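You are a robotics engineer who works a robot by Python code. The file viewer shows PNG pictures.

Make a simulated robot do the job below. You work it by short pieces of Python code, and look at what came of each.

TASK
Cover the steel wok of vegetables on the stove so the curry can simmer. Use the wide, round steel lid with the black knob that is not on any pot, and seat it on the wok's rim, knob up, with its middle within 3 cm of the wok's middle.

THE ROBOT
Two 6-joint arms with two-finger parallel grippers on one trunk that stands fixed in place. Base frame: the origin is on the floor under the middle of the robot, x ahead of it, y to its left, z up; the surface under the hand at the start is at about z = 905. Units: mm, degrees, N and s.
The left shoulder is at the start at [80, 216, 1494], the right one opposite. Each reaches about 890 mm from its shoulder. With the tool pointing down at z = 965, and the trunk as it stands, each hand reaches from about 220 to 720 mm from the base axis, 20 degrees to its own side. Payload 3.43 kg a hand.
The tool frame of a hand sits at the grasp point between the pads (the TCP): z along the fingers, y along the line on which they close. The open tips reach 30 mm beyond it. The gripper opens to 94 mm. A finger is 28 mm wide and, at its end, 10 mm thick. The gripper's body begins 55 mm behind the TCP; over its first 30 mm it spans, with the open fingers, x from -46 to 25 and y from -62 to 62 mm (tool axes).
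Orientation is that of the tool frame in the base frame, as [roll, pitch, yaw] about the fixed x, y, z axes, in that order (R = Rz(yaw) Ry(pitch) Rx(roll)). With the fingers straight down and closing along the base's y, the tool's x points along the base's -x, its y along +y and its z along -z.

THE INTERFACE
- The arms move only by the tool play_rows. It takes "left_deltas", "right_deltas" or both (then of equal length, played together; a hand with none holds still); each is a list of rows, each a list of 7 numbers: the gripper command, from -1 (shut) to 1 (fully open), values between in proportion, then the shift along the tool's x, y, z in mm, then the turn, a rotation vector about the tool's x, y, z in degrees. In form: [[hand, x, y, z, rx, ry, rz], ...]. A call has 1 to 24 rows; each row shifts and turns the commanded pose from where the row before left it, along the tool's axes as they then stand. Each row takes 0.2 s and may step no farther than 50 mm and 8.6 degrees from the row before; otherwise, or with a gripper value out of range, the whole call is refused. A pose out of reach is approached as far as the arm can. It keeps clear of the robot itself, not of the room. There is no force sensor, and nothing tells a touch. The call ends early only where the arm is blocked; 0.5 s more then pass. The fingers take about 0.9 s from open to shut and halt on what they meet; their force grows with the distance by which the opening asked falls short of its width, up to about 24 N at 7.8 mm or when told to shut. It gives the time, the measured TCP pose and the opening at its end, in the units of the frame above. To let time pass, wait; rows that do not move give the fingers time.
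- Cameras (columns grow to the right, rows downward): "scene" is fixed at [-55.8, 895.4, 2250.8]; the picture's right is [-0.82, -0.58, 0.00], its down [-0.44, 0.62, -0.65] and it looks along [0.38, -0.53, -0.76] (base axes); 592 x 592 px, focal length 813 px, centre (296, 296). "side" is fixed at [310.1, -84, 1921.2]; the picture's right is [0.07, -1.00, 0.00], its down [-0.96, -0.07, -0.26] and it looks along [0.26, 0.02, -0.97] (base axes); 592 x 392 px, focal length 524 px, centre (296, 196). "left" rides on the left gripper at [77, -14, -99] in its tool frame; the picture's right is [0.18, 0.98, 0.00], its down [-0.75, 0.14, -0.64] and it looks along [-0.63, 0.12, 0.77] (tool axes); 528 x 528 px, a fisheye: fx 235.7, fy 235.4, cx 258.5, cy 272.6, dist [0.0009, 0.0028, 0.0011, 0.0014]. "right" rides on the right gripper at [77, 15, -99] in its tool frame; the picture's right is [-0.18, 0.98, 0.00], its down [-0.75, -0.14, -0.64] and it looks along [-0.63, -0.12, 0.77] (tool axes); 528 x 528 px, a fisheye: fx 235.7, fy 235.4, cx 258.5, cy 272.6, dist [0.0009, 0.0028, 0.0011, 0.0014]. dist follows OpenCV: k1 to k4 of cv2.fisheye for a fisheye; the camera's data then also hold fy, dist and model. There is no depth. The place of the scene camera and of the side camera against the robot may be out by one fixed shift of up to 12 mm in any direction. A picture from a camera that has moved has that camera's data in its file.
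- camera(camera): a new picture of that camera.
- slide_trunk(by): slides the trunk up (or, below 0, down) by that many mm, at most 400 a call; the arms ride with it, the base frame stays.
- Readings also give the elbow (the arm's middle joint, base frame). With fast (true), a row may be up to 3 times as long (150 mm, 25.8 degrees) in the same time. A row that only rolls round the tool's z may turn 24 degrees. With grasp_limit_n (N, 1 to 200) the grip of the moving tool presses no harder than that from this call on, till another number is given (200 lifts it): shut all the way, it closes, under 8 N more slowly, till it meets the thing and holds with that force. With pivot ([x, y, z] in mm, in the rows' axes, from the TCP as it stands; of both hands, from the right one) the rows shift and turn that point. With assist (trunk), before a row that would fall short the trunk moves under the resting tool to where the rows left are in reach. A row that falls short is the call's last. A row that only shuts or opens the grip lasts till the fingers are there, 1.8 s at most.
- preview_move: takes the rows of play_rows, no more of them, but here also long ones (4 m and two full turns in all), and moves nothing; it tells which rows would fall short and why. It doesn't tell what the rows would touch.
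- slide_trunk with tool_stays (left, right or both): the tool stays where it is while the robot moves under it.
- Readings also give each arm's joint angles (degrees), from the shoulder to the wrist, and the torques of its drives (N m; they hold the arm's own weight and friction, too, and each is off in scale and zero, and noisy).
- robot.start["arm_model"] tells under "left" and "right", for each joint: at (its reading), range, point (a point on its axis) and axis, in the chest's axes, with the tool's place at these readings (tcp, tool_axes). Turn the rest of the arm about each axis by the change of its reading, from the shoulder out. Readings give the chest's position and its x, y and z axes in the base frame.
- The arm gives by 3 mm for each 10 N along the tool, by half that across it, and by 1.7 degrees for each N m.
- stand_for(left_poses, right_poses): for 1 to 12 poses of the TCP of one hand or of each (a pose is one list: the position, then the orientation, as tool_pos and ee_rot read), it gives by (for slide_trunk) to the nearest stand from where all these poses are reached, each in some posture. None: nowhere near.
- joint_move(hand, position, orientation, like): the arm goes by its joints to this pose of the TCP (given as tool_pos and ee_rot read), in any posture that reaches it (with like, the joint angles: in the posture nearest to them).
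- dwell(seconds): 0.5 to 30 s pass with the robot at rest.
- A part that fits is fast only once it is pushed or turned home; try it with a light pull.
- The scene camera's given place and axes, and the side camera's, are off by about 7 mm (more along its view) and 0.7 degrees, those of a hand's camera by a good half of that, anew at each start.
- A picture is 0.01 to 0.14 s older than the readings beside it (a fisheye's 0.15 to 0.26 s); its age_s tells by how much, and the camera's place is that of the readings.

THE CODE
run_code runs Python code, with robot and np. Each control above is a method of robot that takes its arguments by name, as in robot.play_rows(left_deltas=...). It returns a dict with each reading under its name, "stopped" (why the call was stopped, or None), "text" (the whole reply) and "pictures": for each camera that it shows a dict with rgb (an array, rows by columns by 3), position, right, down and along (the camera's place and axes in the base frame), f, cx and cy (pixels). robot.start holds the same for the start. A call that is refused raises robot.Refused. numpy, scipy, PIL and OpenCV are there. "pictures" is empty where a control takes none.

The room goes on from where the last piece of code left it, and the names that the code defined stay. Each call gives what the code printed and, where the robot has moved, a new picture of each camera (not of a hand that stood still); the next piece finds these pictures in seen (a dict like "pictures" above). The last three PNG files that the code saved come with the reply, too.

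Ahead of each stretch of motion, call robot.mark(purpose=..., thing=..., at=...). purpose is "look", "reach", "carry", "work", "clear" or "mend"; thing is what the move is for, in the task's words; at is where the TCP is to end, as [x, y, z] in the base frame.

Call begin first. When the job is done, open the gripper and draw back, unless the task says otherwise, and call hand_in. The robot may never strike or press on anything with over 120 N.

Request:
begin()

```text
The code runs in /workdir/runs/start0.
time: 0.0
left_tool_pos: [682.4, 215.7, 1171.0]
left_ee_rot: [-180.0, 0.0, -180.0]
left_opening: 94.1
left_joint angles: [0.0, 48.7, 0.0, 65.0, 0.0, -113.7, 0.0]
left_joint torques: [-0.2, 22.85, 1.2, 7.32, -0.01, 0.09, -0.12]
left_elbow: [376.5, 216.2, 1279.1]
right_tool_pos: [682.7, -215.5, 1162.9]
right_ee_rot: [179.9, -0.1, -180.0]
right_opening: 94.2
right_joint angles: [0.0, 48.2, 0.0, 64.5, 0.0, -112.6, -0.1]
right_joint torques: [1.5, 22.14, -1.39, 8.08, 0.0, -0.01, 0.01]
right_elbow: [377.1, -215.3, 1281.9]
trunk travel left (down, up): [-825.0, 15.0]
chest position: [0.5, 0.8, 1494.2]
chest axes: [[1.0, 0.0, -0.0003], [0.0, 1.0, 0.0], [0.0003, 0.0, 1.0]]
at 0 s; pictures: scene, right, left, side
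```

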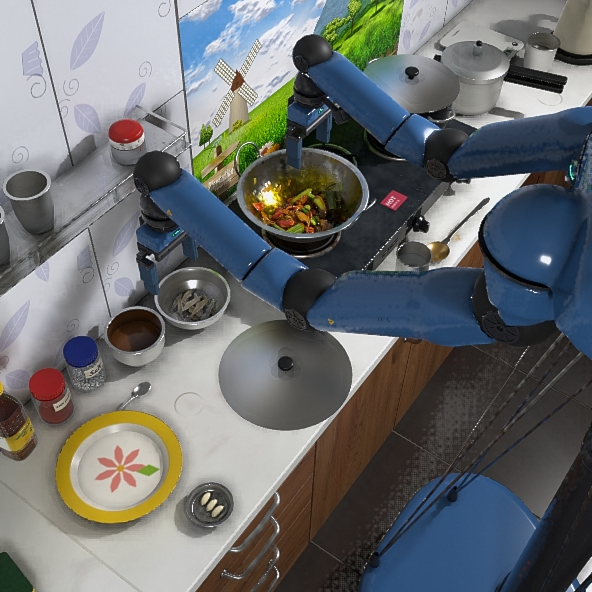

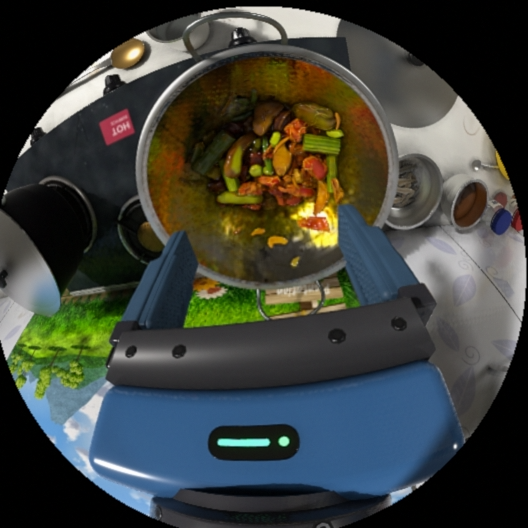

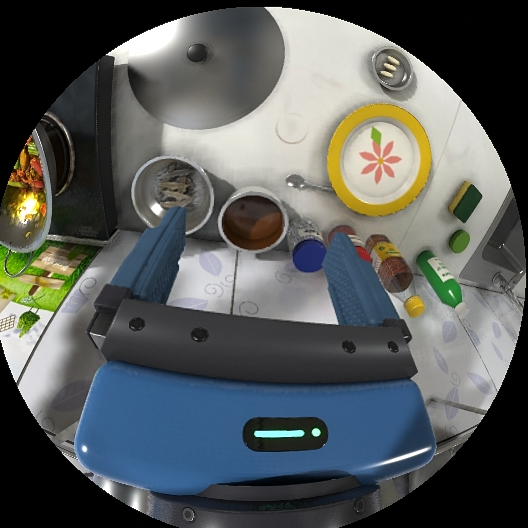

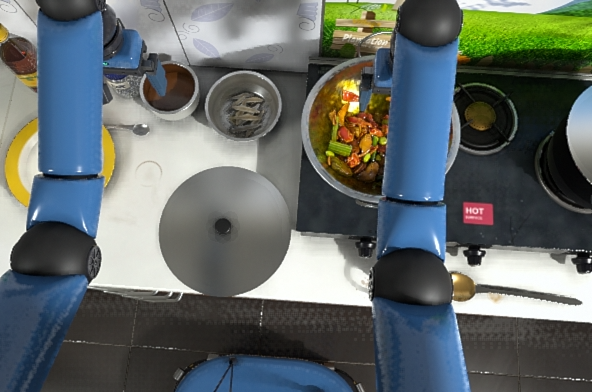

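```python
import numpy as np, cv2
from PIL import Image
S=robot.start
print(S.keys())
for k,p in S['pictures'].items():
    print(k,{a:(b if a!='rgb' else b.shape) for a,b in p.items()})
print(S['arm_model'])
def up(p,box,s,name):
    im=Image.fromarray(p['rgb']).crop(box)
    im=im.resize((im.width*s,im.height*s),Image.LANCZOS); im.save(name)
P0=S['pictures']
up(P0['scene'],(190,120,410,450),4,'a.png')
up(P0['side'],(140,20,480,310),3,'b.png')
up(P0['right'],(110,0,430,330),3,'c.png')
```

```text
dict_keys(['stopped', 'text', 'time', 'left_tool_pos', 'left_ee_rot', 'left_opening', 'left_joint angles', 'left_joint torques', 'left_elbow', 'right_tool_pos', 'right_ee_rot', 'right_opening', 'right_joint angles', 'right_joint torques', 'right_elbow', 'trunk travel left (down, up)', 'chest position', 'chest axes', 'pictures', 'arm_model'])
scene {'position': array([ -55.8,  895.4, 2250.8]), 'right': array([-0.8173, -0.5762,  0.    ]), 'down': array([-0.437 ,  0.62  , -0.6516]), 'along': array([ 0.3754, -0.5326, -0.7586]), 'f': 813.3, 'cx': 296.0, 'cy': 296.0, 'age_s': 0.065, 'rgb': (592, 592, 3)}
right {'position': array([ 605.8, -201.5, 1262.6]), 'right': array([ 1.829e-01,  9.831e-01, -7.000e-04]), 'down': array([ 0.7536, -0.1398,  0.6423]), 'along': array([ 0.6314, -0.1181, -0.7664]), 'f': 235.7, 'cx': 258.5, 'cy': 272.6, 'fy': 235.4, 'dist': array([0.0009, 0.0028, 0.0011, 0.0014]), 'model': 'fisheye', 'age_s': 0.222, 'rgb': (528, 528, 3)}
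left {'position': array([ 606. ,  201.5, 1270.1]), 'right': array([-0.1846,  0.9828,  0.0015]), 'down': array([0.7536, 0.1406, 0.6421]), 'along': array([ 0.6308,  0.1197, -0.7667]), 'f': 235.7, 'cx': 258.5, 'cy': 272.6, 'fy': 235.4, 'dist': array([0.0009, 0.0028, 0.0011, 0.0014]), 'model': 'fisheye', 'age_s': 0.212, 'rgb': (528, 528, 3)}
side {'position': array([ 310.1,  -84. , 1921.2]), 'right': array([ 0.0694, -0.9976,  0.    ]), 'down': array([-0.963 , -0.067 , -0.2611]), 'along': array([ 0.2604,  0.0181, -0.9653]), 'f': 524.0, 'cx': 296.0, 'cy': 196.0, 'age_s': 0.066, 'rgb': (392, 592, 3)}
{'left': {'at': [0.0, 48.67, 0.0, 65.05, 0.0, -113.72, 0.01], 'range': [[-107.0, 107.0], [-66.0, 124.0], [0.0, 0.0], [2.0, 147.0], [-164.0, 164.0], [-115.0, 115.0], [-172.0, 172.0]], 'point': [[79.4, 215.6, 102.1], [79.5, 215.6, 0.2], [161.2, 215.6, -71.5], [376.2, 215.6, -211.2], [484.1, 215.6, -204.2], [681.8, 215.7, -117.2], [681.8, 215.6, -187.2]], 'axis': [[-0.0003, 0.0, 1.0], [0.0, -1.0, 0.0], [0.0, 0.0, 0.0], [0.0, -1.0, 0.0], [-0.9154, 0.0, -0.4026], [0.0, -1.0, 0.0001], [-0.0003, 0.0001, 1.0]], 'slides': [False, False, False, False, False, False, False], 'tcp': [681.8, 215.6, -322.2], 'tool_axes': [[-1.0, -0.0002, -0.0003], [-0.0002, 1.0, -0.0001], [0.0003, -0.0001, -1.0]]}, 'right': {'at': [0.01, 48.19, 0.0, 64.46, -0.03, -112.64, -0.08], 'range': [[-107.0, 107.0], [-66.0, 124.0], [0.0, 0.0], [2.0, 147.0], [-164.0, 164.0], [-115.0, 115.0], [-172.0, 172.0]], 'point': [[79.4, -215.6, 102.1], [79.5, -215.6, 0.2], [160.5, -215.6, -72.2], [374.4, -215.7, -213.7], [482.4, -215.7, -208.7], [681.7, -215.7, -125.4], [681.7, -215.7, -195.4]], 'axis': [[0.0003, 0.0, -1.0], [-0.0001, -1.0, 0.0], [0.0, 0.0, 0.0], [-0.0001, -1.0, 0.0], [0.9227, -0.0001, 0.3855], [-0.0003, -1.0, 0.0004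], [0.0006, -0.0004, -1.0]], 'slides': [False, False, False, False, False, False, False], 'tcp': [681.8, -215.8, -330.4], 'tool_axes': [[-1.0, -0.0012, -0.0006], [-0.0012, 1.0, -0.0004], [0.0006, -0.0004, -1.0]]}}
at 0 s; pictures: a.png, b.png, c.png
```

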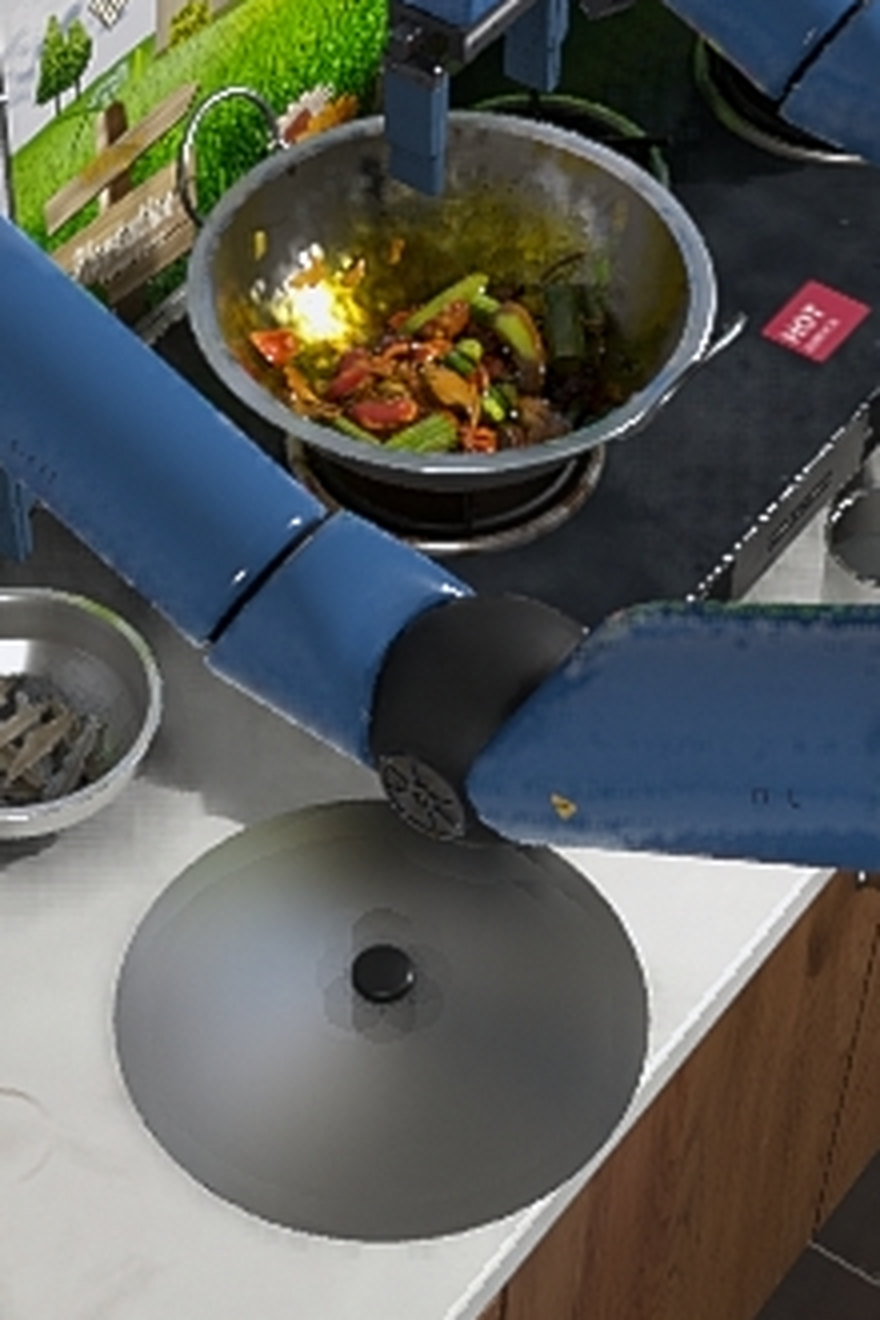

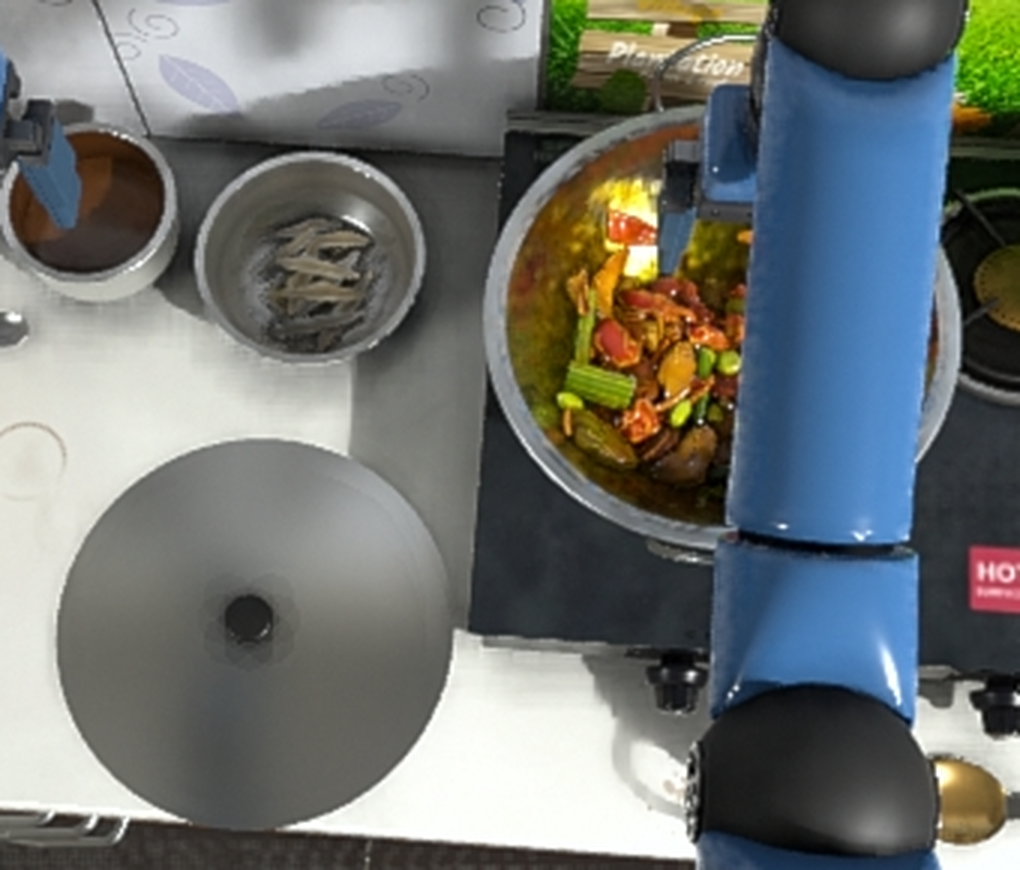

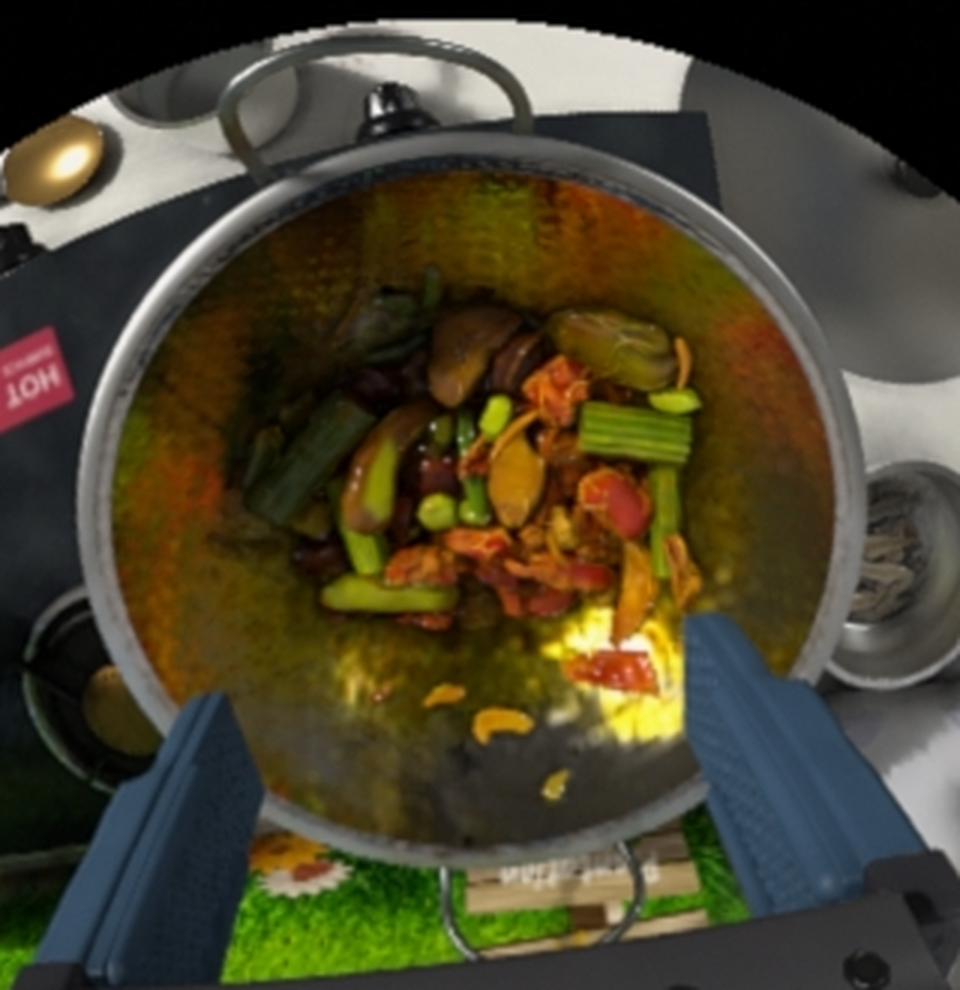

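```python
from scipy.optimize import least_squares
from scipy.spatial.transform import Rotation as Rot
def ray(p,u,v):
    if p.get('model')=='fisheye':
        x=(u-p['cx'])/p['f']; y=(v-p['cy'])/p['fy']; td=np.hypot(x,y); th=td; k=p['dist']
        for _ in range(20):
            th=td/(1+k[0]*th**2+k[1]*th**4+k[2]*th**6+k[3]*th**8)
        d=np.array([x/td*np.sin(th),y/td*np.sin(th),np.cos(th)])
    else:
        d=np.array([(u-p['cx'])/p['f'],(v-p['cy'])/p['f'],1.])
    d=d[0]*p['right']+d[1]*p['down']+d[2]*p['along']
    return np.array(p['position'],float),d/np.linalg.norm(d)
def proj(p,X):
    X=np.atleast_2d(X)-p['position']
    x,y,z=X@p['right'],X@p['down'],X@p['along']
    if p.get('model')=='fisheye':
        r=np.hypot(x,y); th=np.arctan2(r,z); k=p['dist']
        td=th*(1+k[0]*th**2+k[1]*th**4+k[2]*th**6+k[3]*th**8)
        return np.c_[p['cx']+p['f']*td*x/r,p['cy']+p['fy']*td*y/r]
    return np.c_[p['cx']+p['f']*x/z,p['cy']+p['f']*y/z]
def onz(p,u,v,z):
    o,d=ray(p,u,v); return o+d*(z-o[2])/d[2]
def tri(obs):
    A=np.zeros((3,3));b=np.zeros(3)
    for p,u,v in obs:
        o,d=ray(p,u,v);M=np.eye(3)-np.outer(d,d);A+=M;b+=M@o
    X=np.linalg.solve(A,b)
    return X,[ (proj(p,X)[0]-[u,v]).round(1) for p,u,v in obs]
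up(P0['left'],(110,0,310,140),6,'a.png')
up(P0['scene'],(260,335,315,390),14,'b.png')
up(P0['side'],(198,200,248,250),14,'c.png')
print(tri([(P0['scene'],285.2,362.2),(P0['side'],222.5,225.8),(P0['left'],197,51)]))
print(tri([(P0['scene'],285.2,362.2),(P0['side'],222.5,225.8)]))
```

```text
(array([525.97820729,  88.72023452, 875.62472166]), [array([5.7, 1.9]), array([-3.6, -3.5]), array([-2.8,  2.8])])
(array([530.9397877 ,  85.20906261, 867.71076035]), [array([4.7, 1.9]), array([-1.1, -5. ])])
at 0 s; pictures: a.png, b.png, c.png
```

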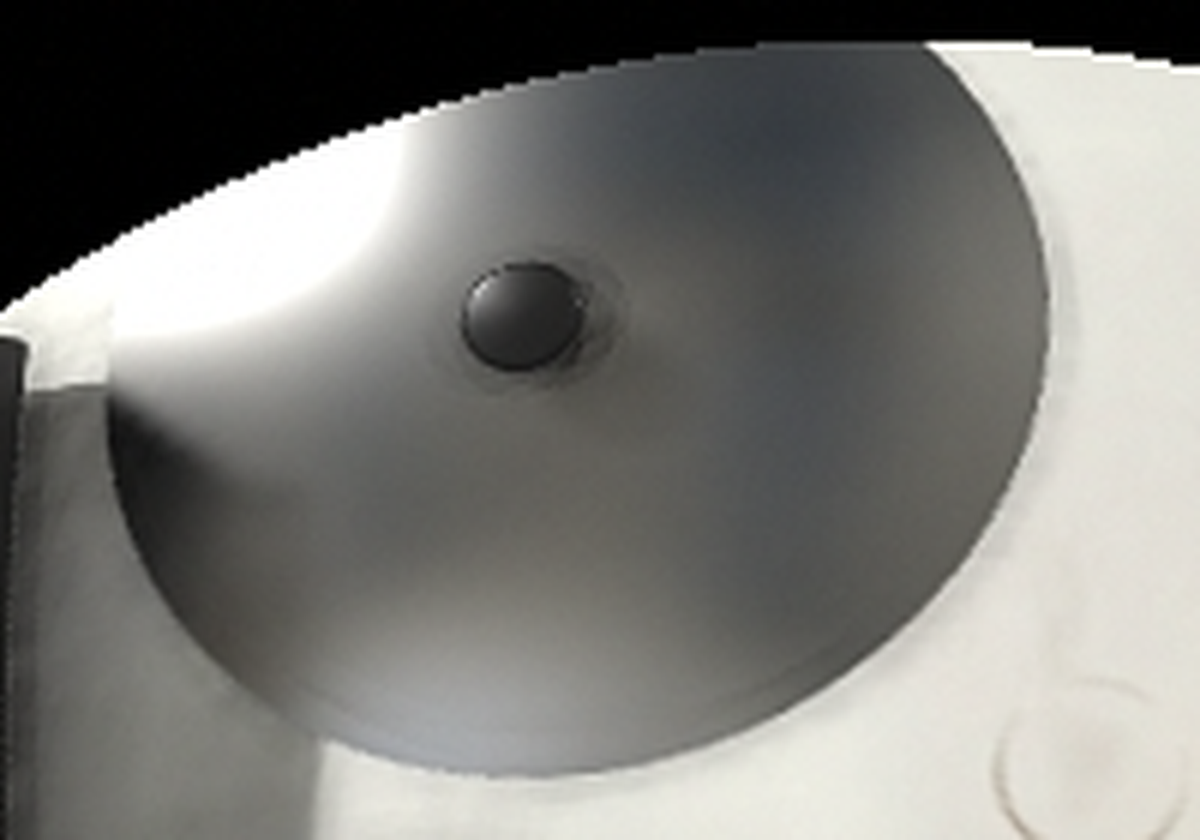

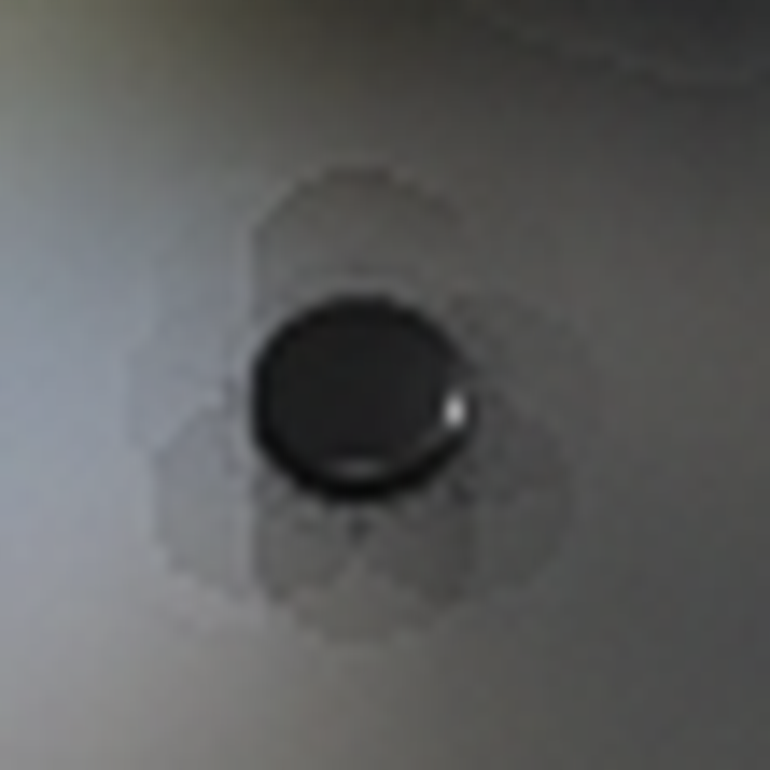

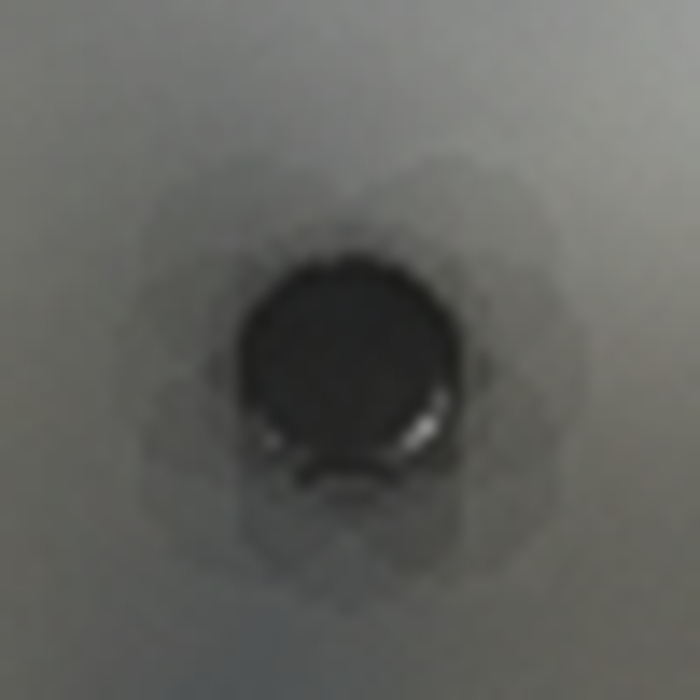

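```python
from PIL import ImageDraw
def upg(p,box,s,name,step=10,pts=None,gamma=1.0):
    a=(255*(p['rgb']/255.)**gamma).astype(np.uint8)
    im=Image.fromarray(a).crop(box)
    im=im.resize((im.width*s,im.height*s),Image.BICUBIC)
    d=ImageDraw.Draw(im)
    for x in range((box[0]+step-1)//step*step,box[2],step):
        d.line([((x-box[0])*s,0),((x-box[0])*s,8)],fill=(255,0,0)); d.text(((x-box[0])*s+2,8),str(x),fill=(255,0,0))
    for y in range((box[1]+step-1)//step*step,box[3],step):
        d.line([(0,(y-box[1])*s),(8,(y-box[1])*s)],fill=(255,0,0)); d.text((9,(y-box[1])*s-4),str(y),fill=(255,0,0))
    if pts is not None:
        for u,v in pts:
            x=(u-box[0])*s;y=(v-box[1])*s
            d.ellipse([x-1.5,y-1.5,x+1.5,y+1.5],fill=(255,0,255))
    im.save(name)
upg(P0['scene'],(20,250,270,550),4,'a.png',20)
upg(P0['left'],(90,30,450,290),4,'b.png',20)
upg(P0['side'],(0,20,320,320),4,'c.png',20)
```

```text
at 0 s; pictures: a.png, b.png, c.png
```

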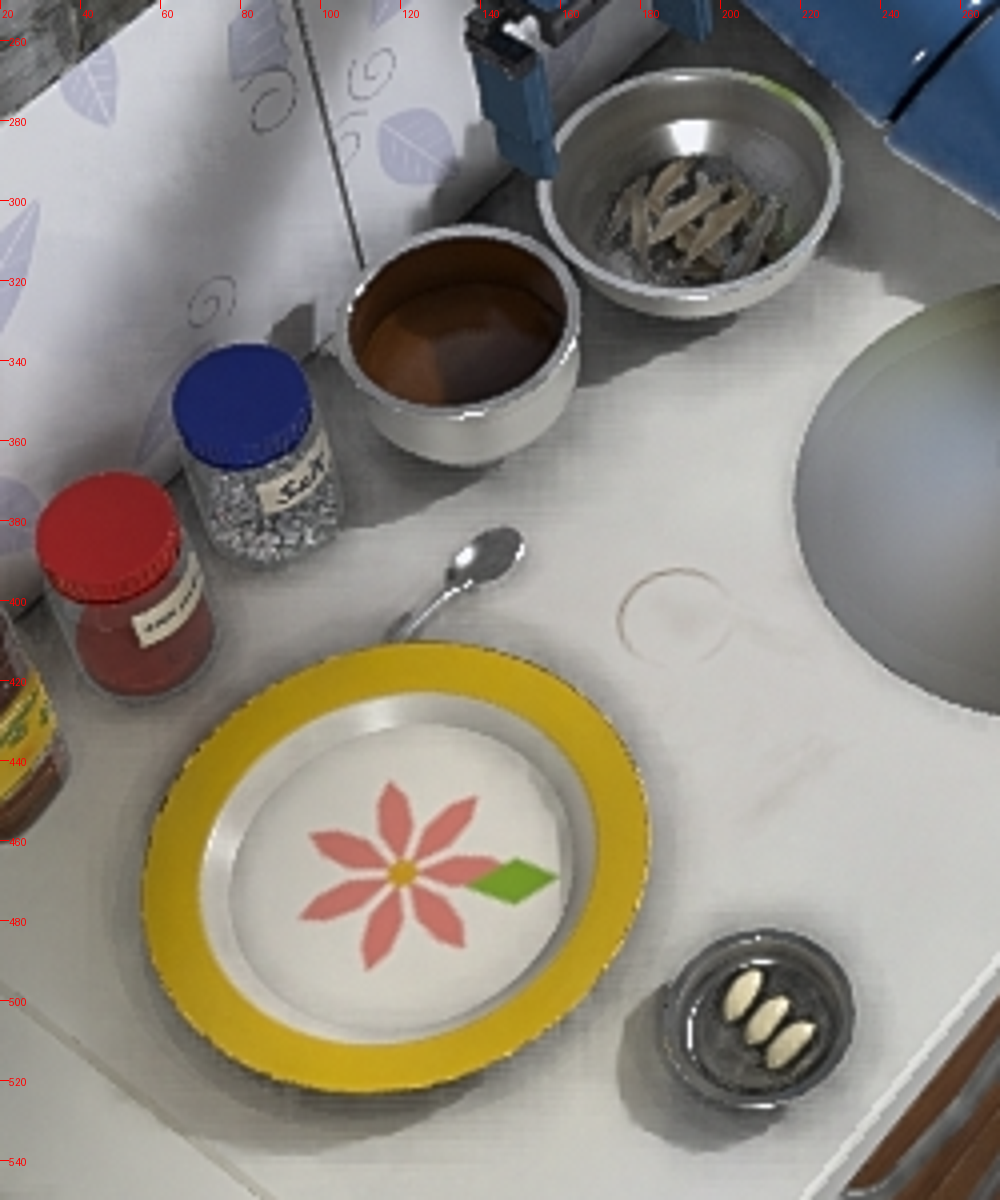

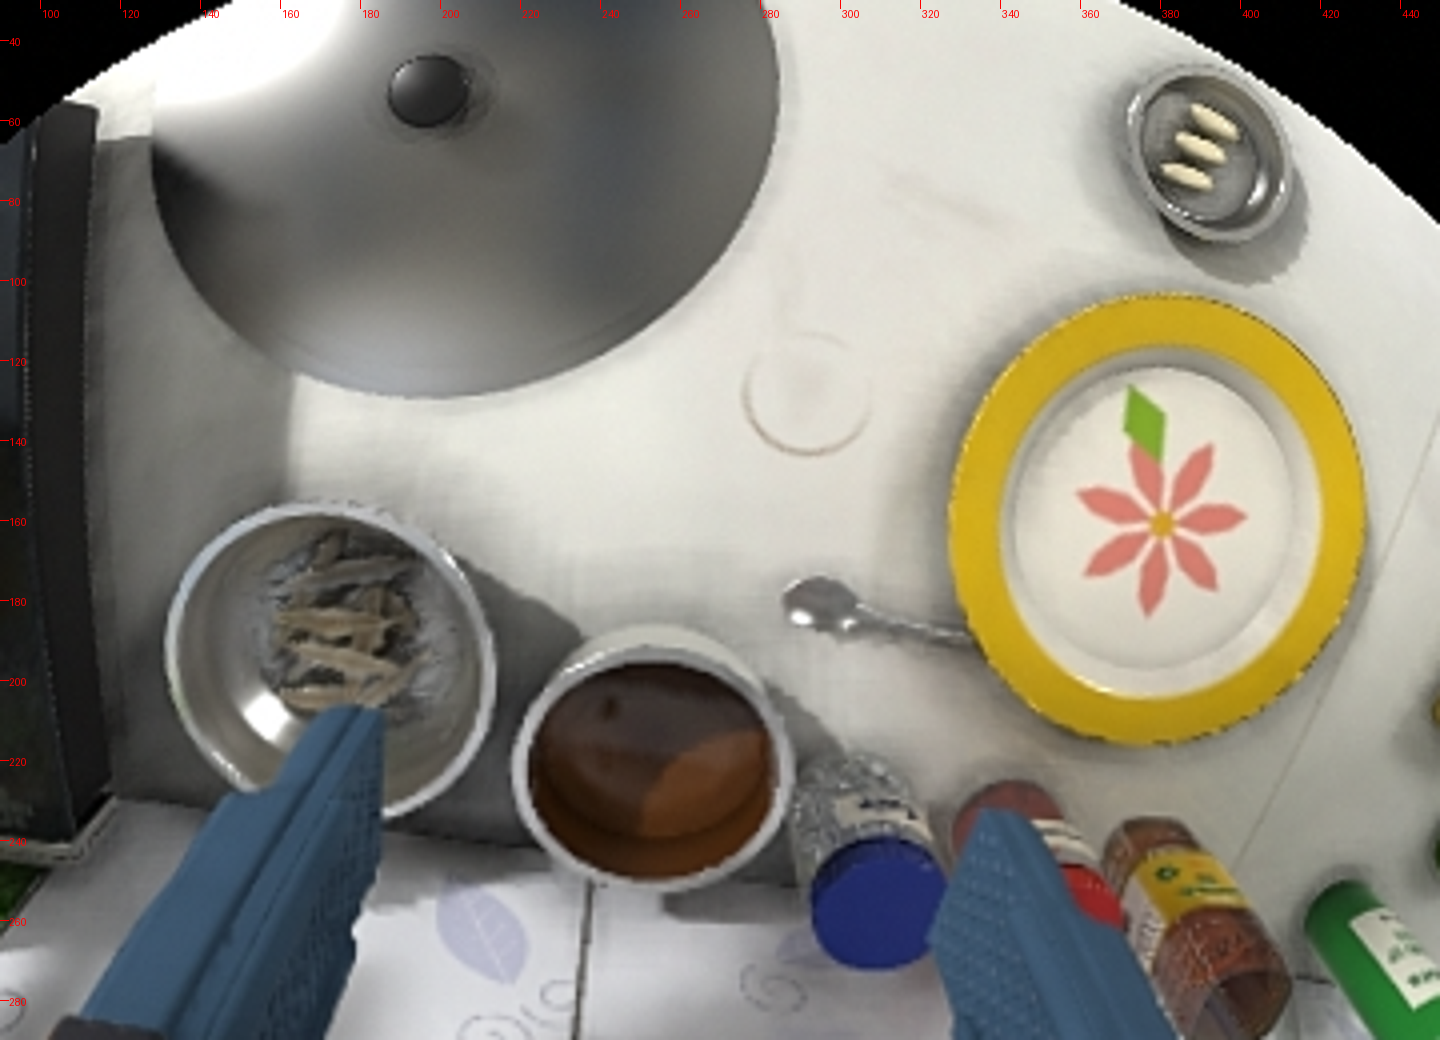

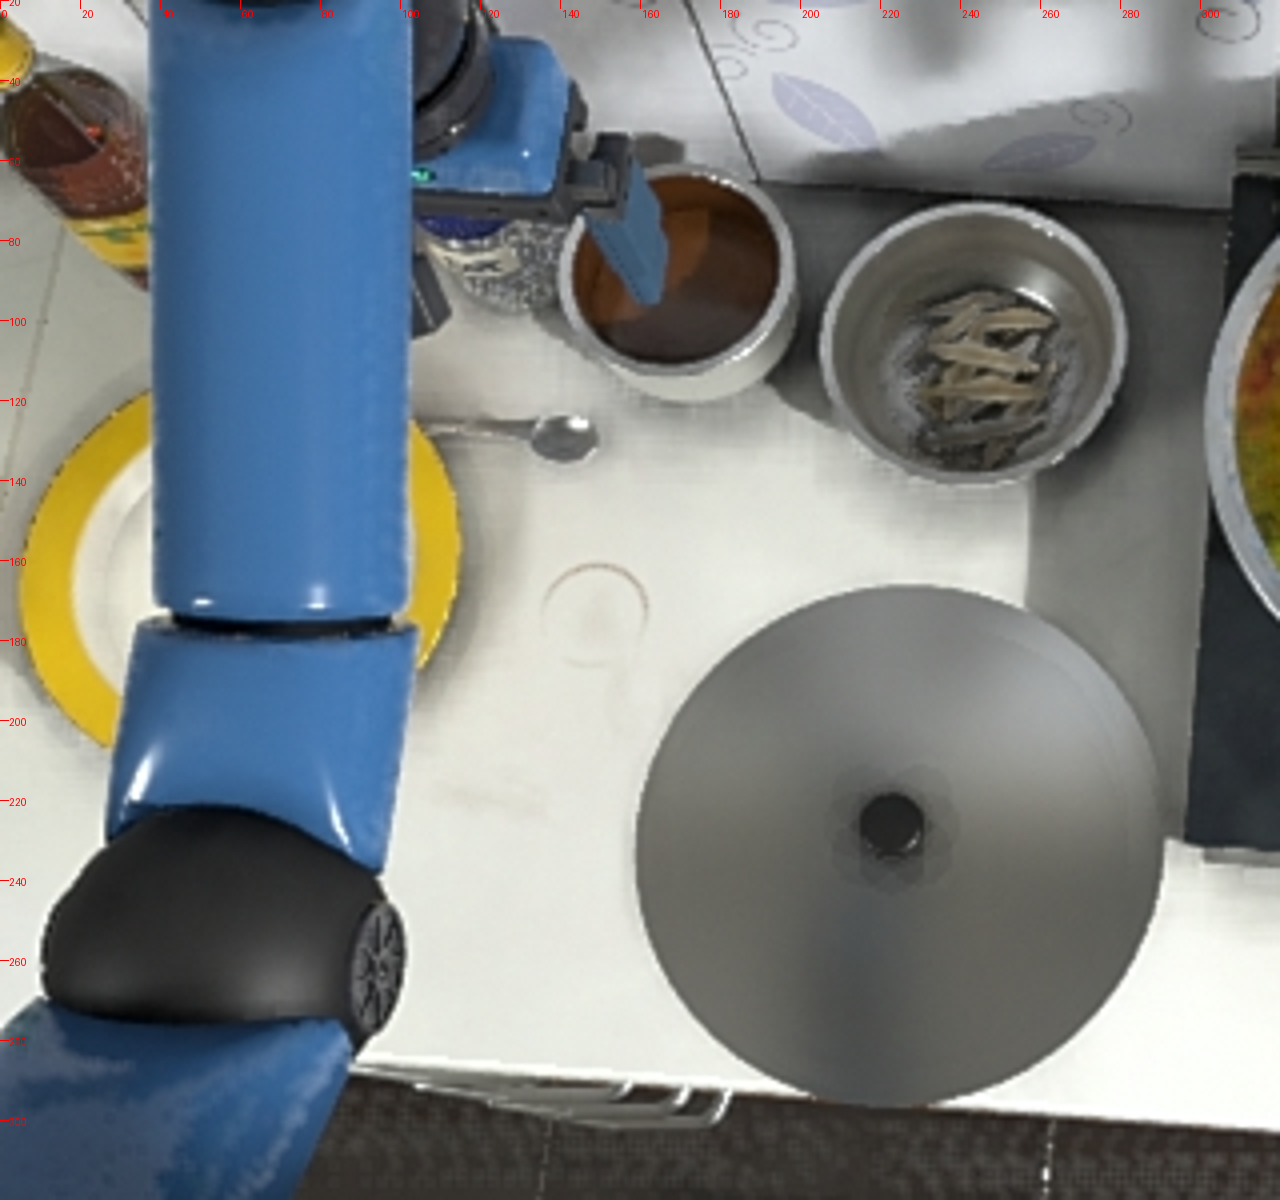

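```python
upg(P0['scene'],(220,110,500,290),5,'a.png',20)
upg(P0['right'],(30,0,480,330),3,'b.png',20)
upg(P0['side'],(280,20,592,320),4,'c.png',20)
```

```text
at 0 s; pictures: a.png, b.png, c.png
```

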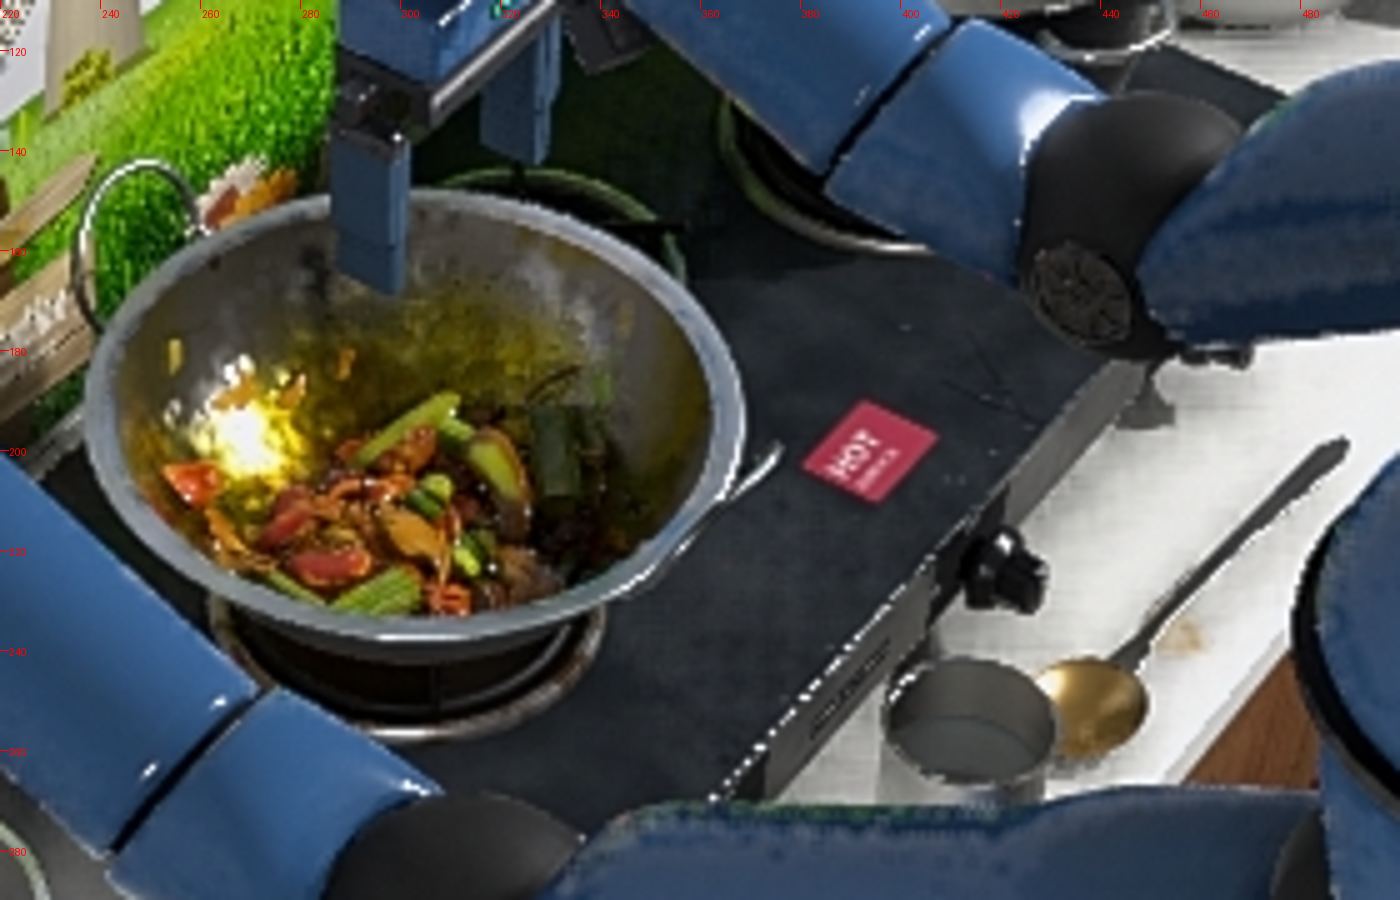

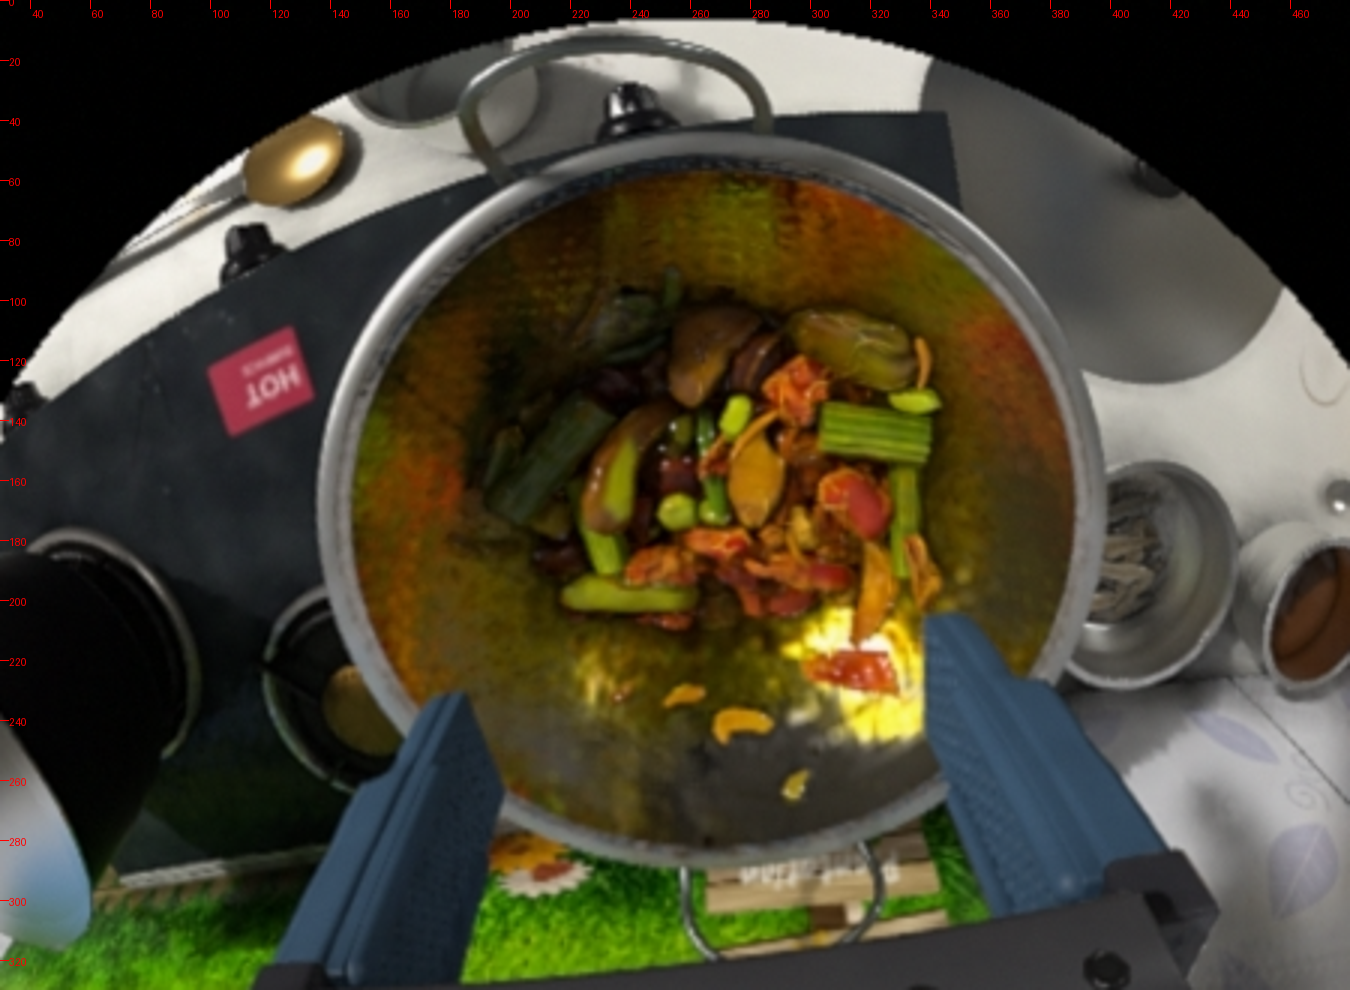

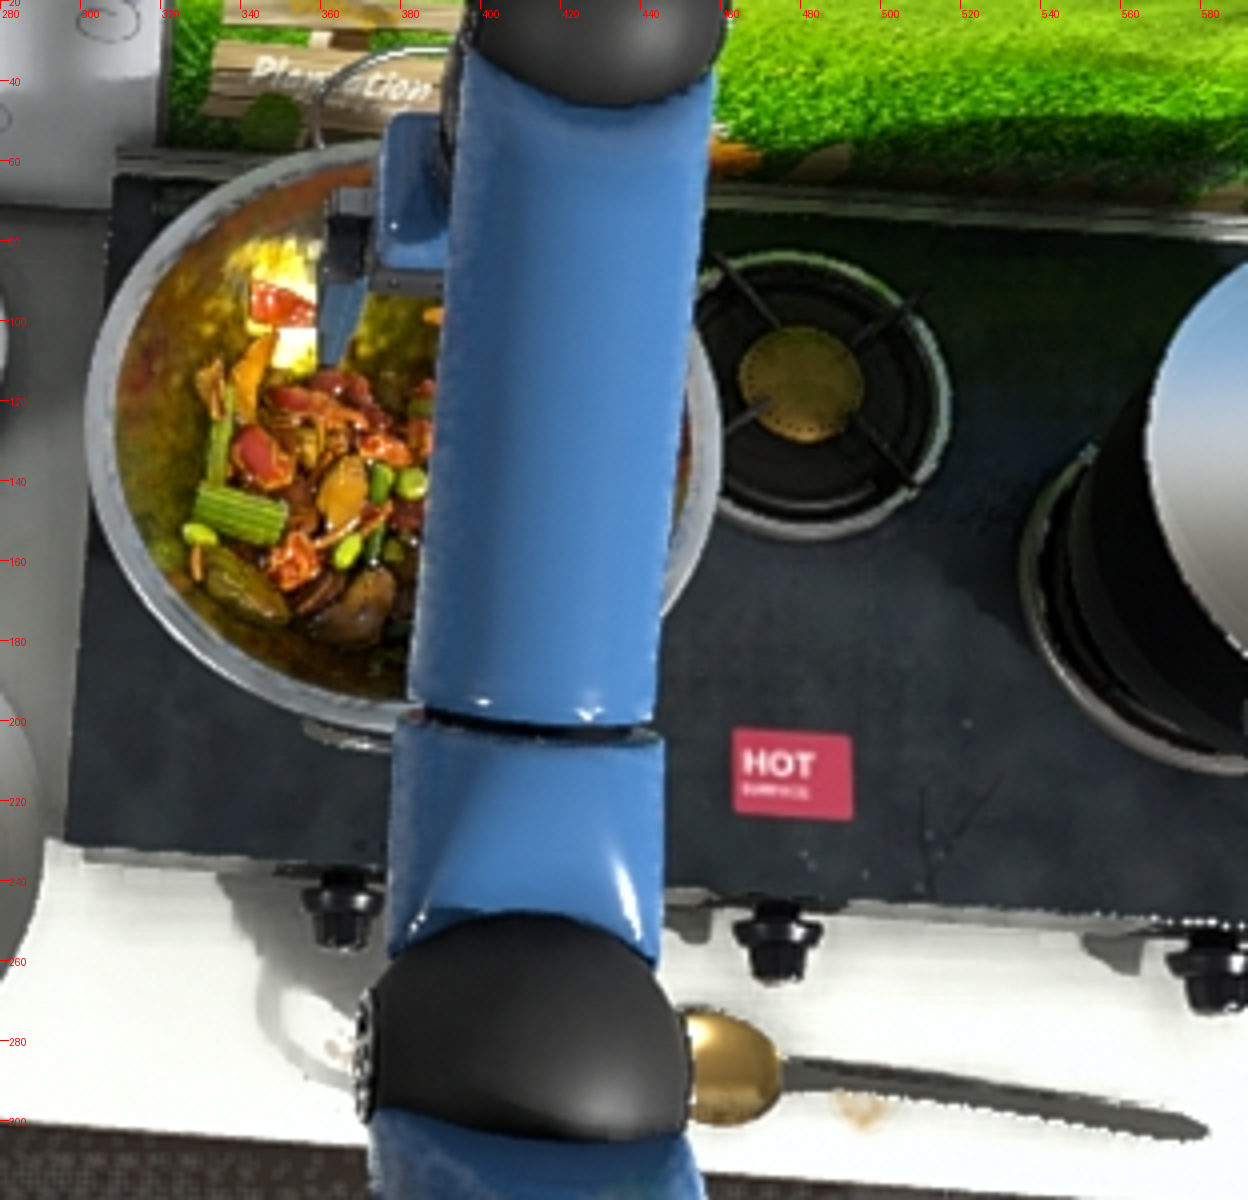

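```python
def A(b0,b1,s): return lambda x,y:(b0+x/s,b1+y/s)
sA=A(20,250,4); lB=A(90,30,4); dC=A(0,20,4); s2=A(220,110,5); r2=A(30,0,3); d2=A(280,20,4)
pts={
'flower':{'scene':sA(402,873),'left':lB(1162,523)},
'leaf':{'scene':sA(557,877),'left':lB(1130,385)},
'garlic':{'scene':sA(767,1020),'left':lB(1200,149)},
'ring':{'scene':sA(676,617),'left':lB(807,394),'side':dC(595,615)},
'spoon':{'scene':sA(487,556),'left':lB(820,603),'side':dC(563,438)},
'blue':{'scene':sA(242,398),'left':lB(880,910)},
'knob':{'scene':(285.6,362.5),'left':(196.7,52.7),'side':(222.9,225.7)},
'h1':{'scene':s2(802,466),'right':r2(315,398),'side':d2(734,728)},
'h2':{'scene':s2(864,398),'right':r2(231,437),'side':d2(852,735)},
'h3':{'scene':s2(939,435),'right':r2(207,369),'side':d2(853,821)},
'h4':{'scene':s2(877,504),'right':r2(292,325),'side':d2(733,812)},
'pea':{'scene':s2(437,487),'right':r2(678,512),'side':d2(411,484)},
'stc':{'right':r2(946,112),'side':d2(65,842)},
'ladle':{'scene':s2(1349,440),'side':d2(1209,1131)},
'wleaf1':{'left':lB(525,982),'side':dC(773,75)},
'tile':{'right':r2(1228,677),'side':dC(760,181)},
}
sa=A(190,120,4); db=A(140,20,3); rc=A(110,0,3); la=A(110,0,6)
circ={
'lid':{'scene':[sa(*q) for q in [(114,1015),(140,917),(200,855),(300,806),(600,885),(650,1015),(620,1125),(520,1210),(385,1242),(250,1210),(150,1122)]],
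       'side':[dC(*q) for q in [(636,850),(680,708),(780,615),(910,584),(1040,615),(1130,710),(1164,835),(1130,970),(1030,1070),(895,1106),(760,1070),(668,975)]],
       'left':[la(*q) for q in [(108,400),(130,550),(240,690),(400,762),(530,777),(700,748),(880,640),(1010,470),(1048,310),(1010,150),(930,48)]],
       'right':[r2(*q) for q in [(1100,378),(1160,383),(1230,355),(1280,290),(922,100)]]},
'wok':{'scene':[s2(*q) for q in [(84,410),(110,325),(200,240),(320,195),(450,189),(580,222),(700,300),(746,415),(400,642),(250,610),(130,520)]],
       'side':[d2(*q) for q in [(85,420),(115,295),(200,200),(330,146),(722,430),(700,320),(700,560),(400,734),(280,705),(170,625),(105,520)]],
       'right':[r2(*q) for q in [(317,510),(350,355),(450,222),(580,152),(720,131),(880,165),(1010,258),(1085,385),(1106,510),(1080,640),(900,820),(720,868),(560,832),(380,705),(332,610)]]},
}
def circ3(c,n=72):
    t=np.linspace(0,2*np.pi,n,endpoint=False)
    return np.c_[c[0]+c[3]*np.cos(t),c[1]+c[3]*np.sin(t),np.full(n,c[2])]
def adj(p,d):
    q=dict(p); R=Rot.from_rotvec(np.radians(d[3:6])).as_matrix()
    q['position']=p['position']+d[:3]
    for k in('right','down','along'): q[k]=R@p[k]
    return q
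def cres(p,c,uv):
    out=[]
    for u,v in uv:
        X=onz(p,u,v,c[2]); d=X[:2]-c[:2]; Y=np.r_[c[:2]+d/np.linalg.norm(d)*c[3],c[2]]
        t=np.r_[-d[1],d[0],0]/np.linalg.norm(d)
        a,b=proj(p,np.array([Y,Y+t])); e=(b-a)/np.linalg.norm(b-a)
        out.append(e[0]*(v-a[1])-e[1]*(u-a[0]))
    return out
cams=['scene','side','left','right']; names=list(pts); cn=list(circ)
x0=np.r_[np.zeros(27),np.concatenate([tri([(P0[c],*uv) for c,uv in pts[n].items()])[0] for n in names]),[520,85,850,140],[660,-200,1030,140]]
def unpack(x):
    C={}
    for i,c in enumerate(cams):
        d=x[6*i:6*i+6].copy()
        if i<2: d[:3]+=x[24:27]
        C[c]=adj(P0[c],d)
    X=x[27:27+3*len(names)].reshape(-1,3); K=x[27+3*len(names):].reshape(-1,4)
    return C,X,K
def res(x):
    C,X,K=unpack(x); r=[]
    for i in range(4):
        r+=list(x[6*i:6*i+3]/(5 if i<2 else 2.5)); r+=list(x[6*i+3:6*i+6]/(0.45 if i<2 else 0.25))
    r+=list(x[24:27]/5)
    for n,Xi in zip(names,X):
        for c,uv in pts[n].items(): r+=list((proj(C[c],Xi)[0]-uv)/0.6)
    for n,k in zip(cn,K):
        for c,uv in circ[n].items(): r+=list(np.array(cres(C[c],k,uv))/0.8)
    return np.array(r)
sol=least_squares(res,x0,loss='soft_l1')
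C,X,K=unpack(sol.x)
np.set_printoptions(suppress=True,precision=2,linewidth=150)
print(sol.x[:24].reshape(4,6),sol.x[24:27])
for n,Xi in zip(names,X): print(n,Xi,[(c,(proj(C[c],Xi)[0]-uv).round(1)) for c,uv in pts[n].items()])
for n,k in zip(cn,K):
    print(n,k)
    for c,uv in circ[n].items(): print('  ',c,np.round(cres(C[c],k,uv),1))
cov=np.linalg.inv(sol.jac.T@sol.jac); print(np.sqrt(np.diag(cov))[-8:])
```

```text
[[ 1.9  -0.05 -2.83 -0.19  1.23  0.47]
 [-3.61  1.52  1.73  0.17  0.03  0.08]
 [-0.42  0.99  0.66  0.27  0.06 -0.17]
 [ 0.74 -1.48 -0.44 -0.02 -0.17  0.08]] [-1.19  1.47 -0.84]
flower [639.95 462.42 823.61] [('scene', array([0.2, 0.1])), ('left', array([0. , 0.2]))]
leaf [578.3  420.14 824.19] [('scene', array([0., 0.])), ('left', array([0., 0.]))]
garlic [448.46 419.1  827.45] [('scene', array([-0.2,  0. ])), ('left', array([-0.1, -0.2]))]
ring [630.49 271.33 819.19] [('scene', array([0.1, 0.1])), ('left', array([0., 0.])), ('side', array([-0. , -0.1]))]
spoon [731.38 302.28 822.86] [('scene', array([0.4, 0.1])), ('left', array([0.5, 0.6])), ('side', array([0.4, 0.1]))]
blue [840.63 346.21 920.64] [('scene', array([0.1, 0.2])), ('left', array([-0. ,  0.2]))]
knob [518.22  89.55 855.01] [('scene', array([-0.2,  0.1])), ('left', array([-0.1, -0.1])), ('side', array([ 0.1, -0. ]))]
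h1 [ 590.16 -393.95  904.73] [('scene', array([ 0., -0.])), ('right', array([0., 0.])), ('side', array([-0. ,  0.1]))]
h2 [ 590.44 -452.09  905.53] [('scene', array([0.2, 0. ])), ('right', array([-0.1,  0.2])), ('side', array([-0.2,  0. ]))]
h3 [ 547.29 -451.9   905.31] [('scene', array([0.4, 0.1])), ('right', array([ 0.1, -0.1])), ('side', array([ 0. , -0.3]))]
h4 [ 547.22 -393.09  905.26] [('scene', array([ 0.2, -0.1])), ('right', array([ 0.3, -0.1])), ('side', array([ 0.1, -0.1]))]
pea [ 684.66 -220.57  968.91] [('scene', array([-0.1,  0.1])), ('right', array([ 0.1, -0.3])), ('side', array([ 0.4, -0.4]))]
stc [508.65 -64.01 905.35] [('right', array([0., 0.])), ('side', array([0., 0.]))]
ladle [ 415.89 -662.12  818.77] [('scene', array([-0.1, -0. ])), ('side', array([0. , 0.1]))]
wleaf1 [908.23 186.58 925.24] [('left', array([-0.2, -0.6])), ('side', array([-0.3, -0.6]))]
tile [898.39 211.8  824.43] [('right', array([ 0. , -0.2])), ('side', array([ 0. , -0.1]))]
lid [517.62  88.97 822.25 142.08]
   scene [ 0.1  0.6 -0.   0.2  0.8 -0.   0.6  0.4  0.7  0.1 -0.7]
   side [-0.2 -0.   0.4 -0.   0.6 -0.7 -0.7  0.   0.2 -0.1 -0.3 -0.5]
   left [-1.1  0.6  0.6 -0.1  0.1  0.4 -0.6 -0.5  0.3  0.5 -0.1]
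   right [ 0.5 -0.3 -0.8 -0.1 -1.4]
wok [ 688.51 -206.91 1028.74  145.73]
   scene [-0.  -0.5 -0.3  0.1  0.2 -0.2  0.4 -0.2  0.4  0.5 -0.5]
   side [ 0.1  0.7  0.3 -0.1 -0.2  1.8  0.   0.2 -0.1 -0.8 -0.7]
   right [-0.2 -0.2  0.5 -0.2 -0.4  0.1  0.2 -0.2  0.2  1.2 -0.8  0.  -2.8  0.3  0.4]
[2.42 2.74 3.4  0.77 2.37 2.72 2.69 0.9 ]
at 0 s; pictures: none, as the robot has not moved
```

```python
def curve_tri(pa,ua,pb,ub):
    ub=np.array(ub,float); 
    dense=np.concatenate([np.linspace(ub[i],ub[i+1],30) for i in range(len(ub)-1)])
    for u in ua:
        best=[]
        for w in dense:
            Xx,e=tri([(pa,*u),(pb,*w)]); best.append((np.abs(e).sum(),Xx))
        es=np.array([b[0] for b in best])
        idx=[i for i in range(len(es)) if es[i]<1.0 and es[i]==es[max(0,i-12):i+12].min()]
        print(np.round(u),[best[i][1].round(0) for i in idx])
print('near')
curve_tri(C['right'],[r2(*q) for q in [(497,172),(468,115),(495,72),(550,50),(610,43),(680,52),(740,75),(763,125)]],C['scene'],[s2(*q) for q in [(625,598),(680,550),(730,490),(765,465),(780,445),(740,480)]])
print('far')
curve_tri(C['side'],[d2(*q) for q in [(318,145),(318,100),(345,68),(390,52),(435,48)]],C['scene'],[s2(*q) for q in [(100,330),(78,280),(85,215),(115,175),(150,162),(185,185),(198,232)]])
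print(robot.stand_for(right_poses=[[518,89,866,180,0,180],[688,-207,1075,180,0,180],[688,-207,1140,180,0,180]]))
print(robot.stand_for(right_poses=[[518,89,866,180,0,180]]))
print(robot.stand_for(left_poses=[[518,89,866,180,0,180],[688,-207,1075,180,0,180],[688,-207,1140,180,0,180]]))
print(robot.preview_move(right_deltas=[[1,165,304,100,0,0,0],[1,0,0,150,0,0,0],[1,0,0,47,0,0,0],[1,0,0,-270,0,0,0],[1,-170,-296,0,0,0,0],[1,0,0,60,0,0,0]])['text'])
```

```text
near
[196.  57.] [array([ 544., -248., 1033.]), array([ 545., -247., 1034.])]
[186.  38.] [array([ 531., -247., 1057.]), array([ 531., -247., 1058.]), array([ 531., -246., 1058.])]
[195.  24.] [array([ 525., -235., 1068.]), array([ 525., -235., 1069.])]
[213.  17.] [array([ 524., -221., 1070.]), array([ 525., -220., 1072.])]
[233.  14.] [array([ 526., -206., 1071.])]
[257.  17.] [array([ 529., -190., 1063.])]
[277.  25.] [array([ 534., -175., 1051.])]
[284.  42.] [array([ 546., -169., 1031.])]
far
[360.  56.] [array([ 830., -162., 1027.]), array([ 768., -153., 1132.])]
[360.  45.] [array([ 838., -159., 1053.]), array([ 779., -151., 1149.])]
[366.  37.] [array([ 842., -169., 1074.]), array([ 807., -163., 1130.]), array([ 806., -163., 1131.])]
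[378.  33.] [array([ 838., -186., 1096.]), array([ 838., -186., 1096.])]
[389.  32.] [array([ 857., -210., 1071.]), array([ 857., -210., 1071.])]
{'stopped': None, 'text': 'by: None', 'by': None, 'pictures': {}}
{'stopped': None, 'text': 'by: -200.0', 'by': -200.0, 'pictures': {}}
{'stopped': None, 'text': 'by: None', 'by': None, 'pictures': {}}
right hand would fall short: row 4, 5 (row 4: joint 5 at its end (1 is at the shoulder); short by 29.0 mm and 0.0 degrees; another posture of the arm reaches the last pose; with assist the robot looks for a place from which the rows are in reach)
at 0 s; pictures: scene, side
```

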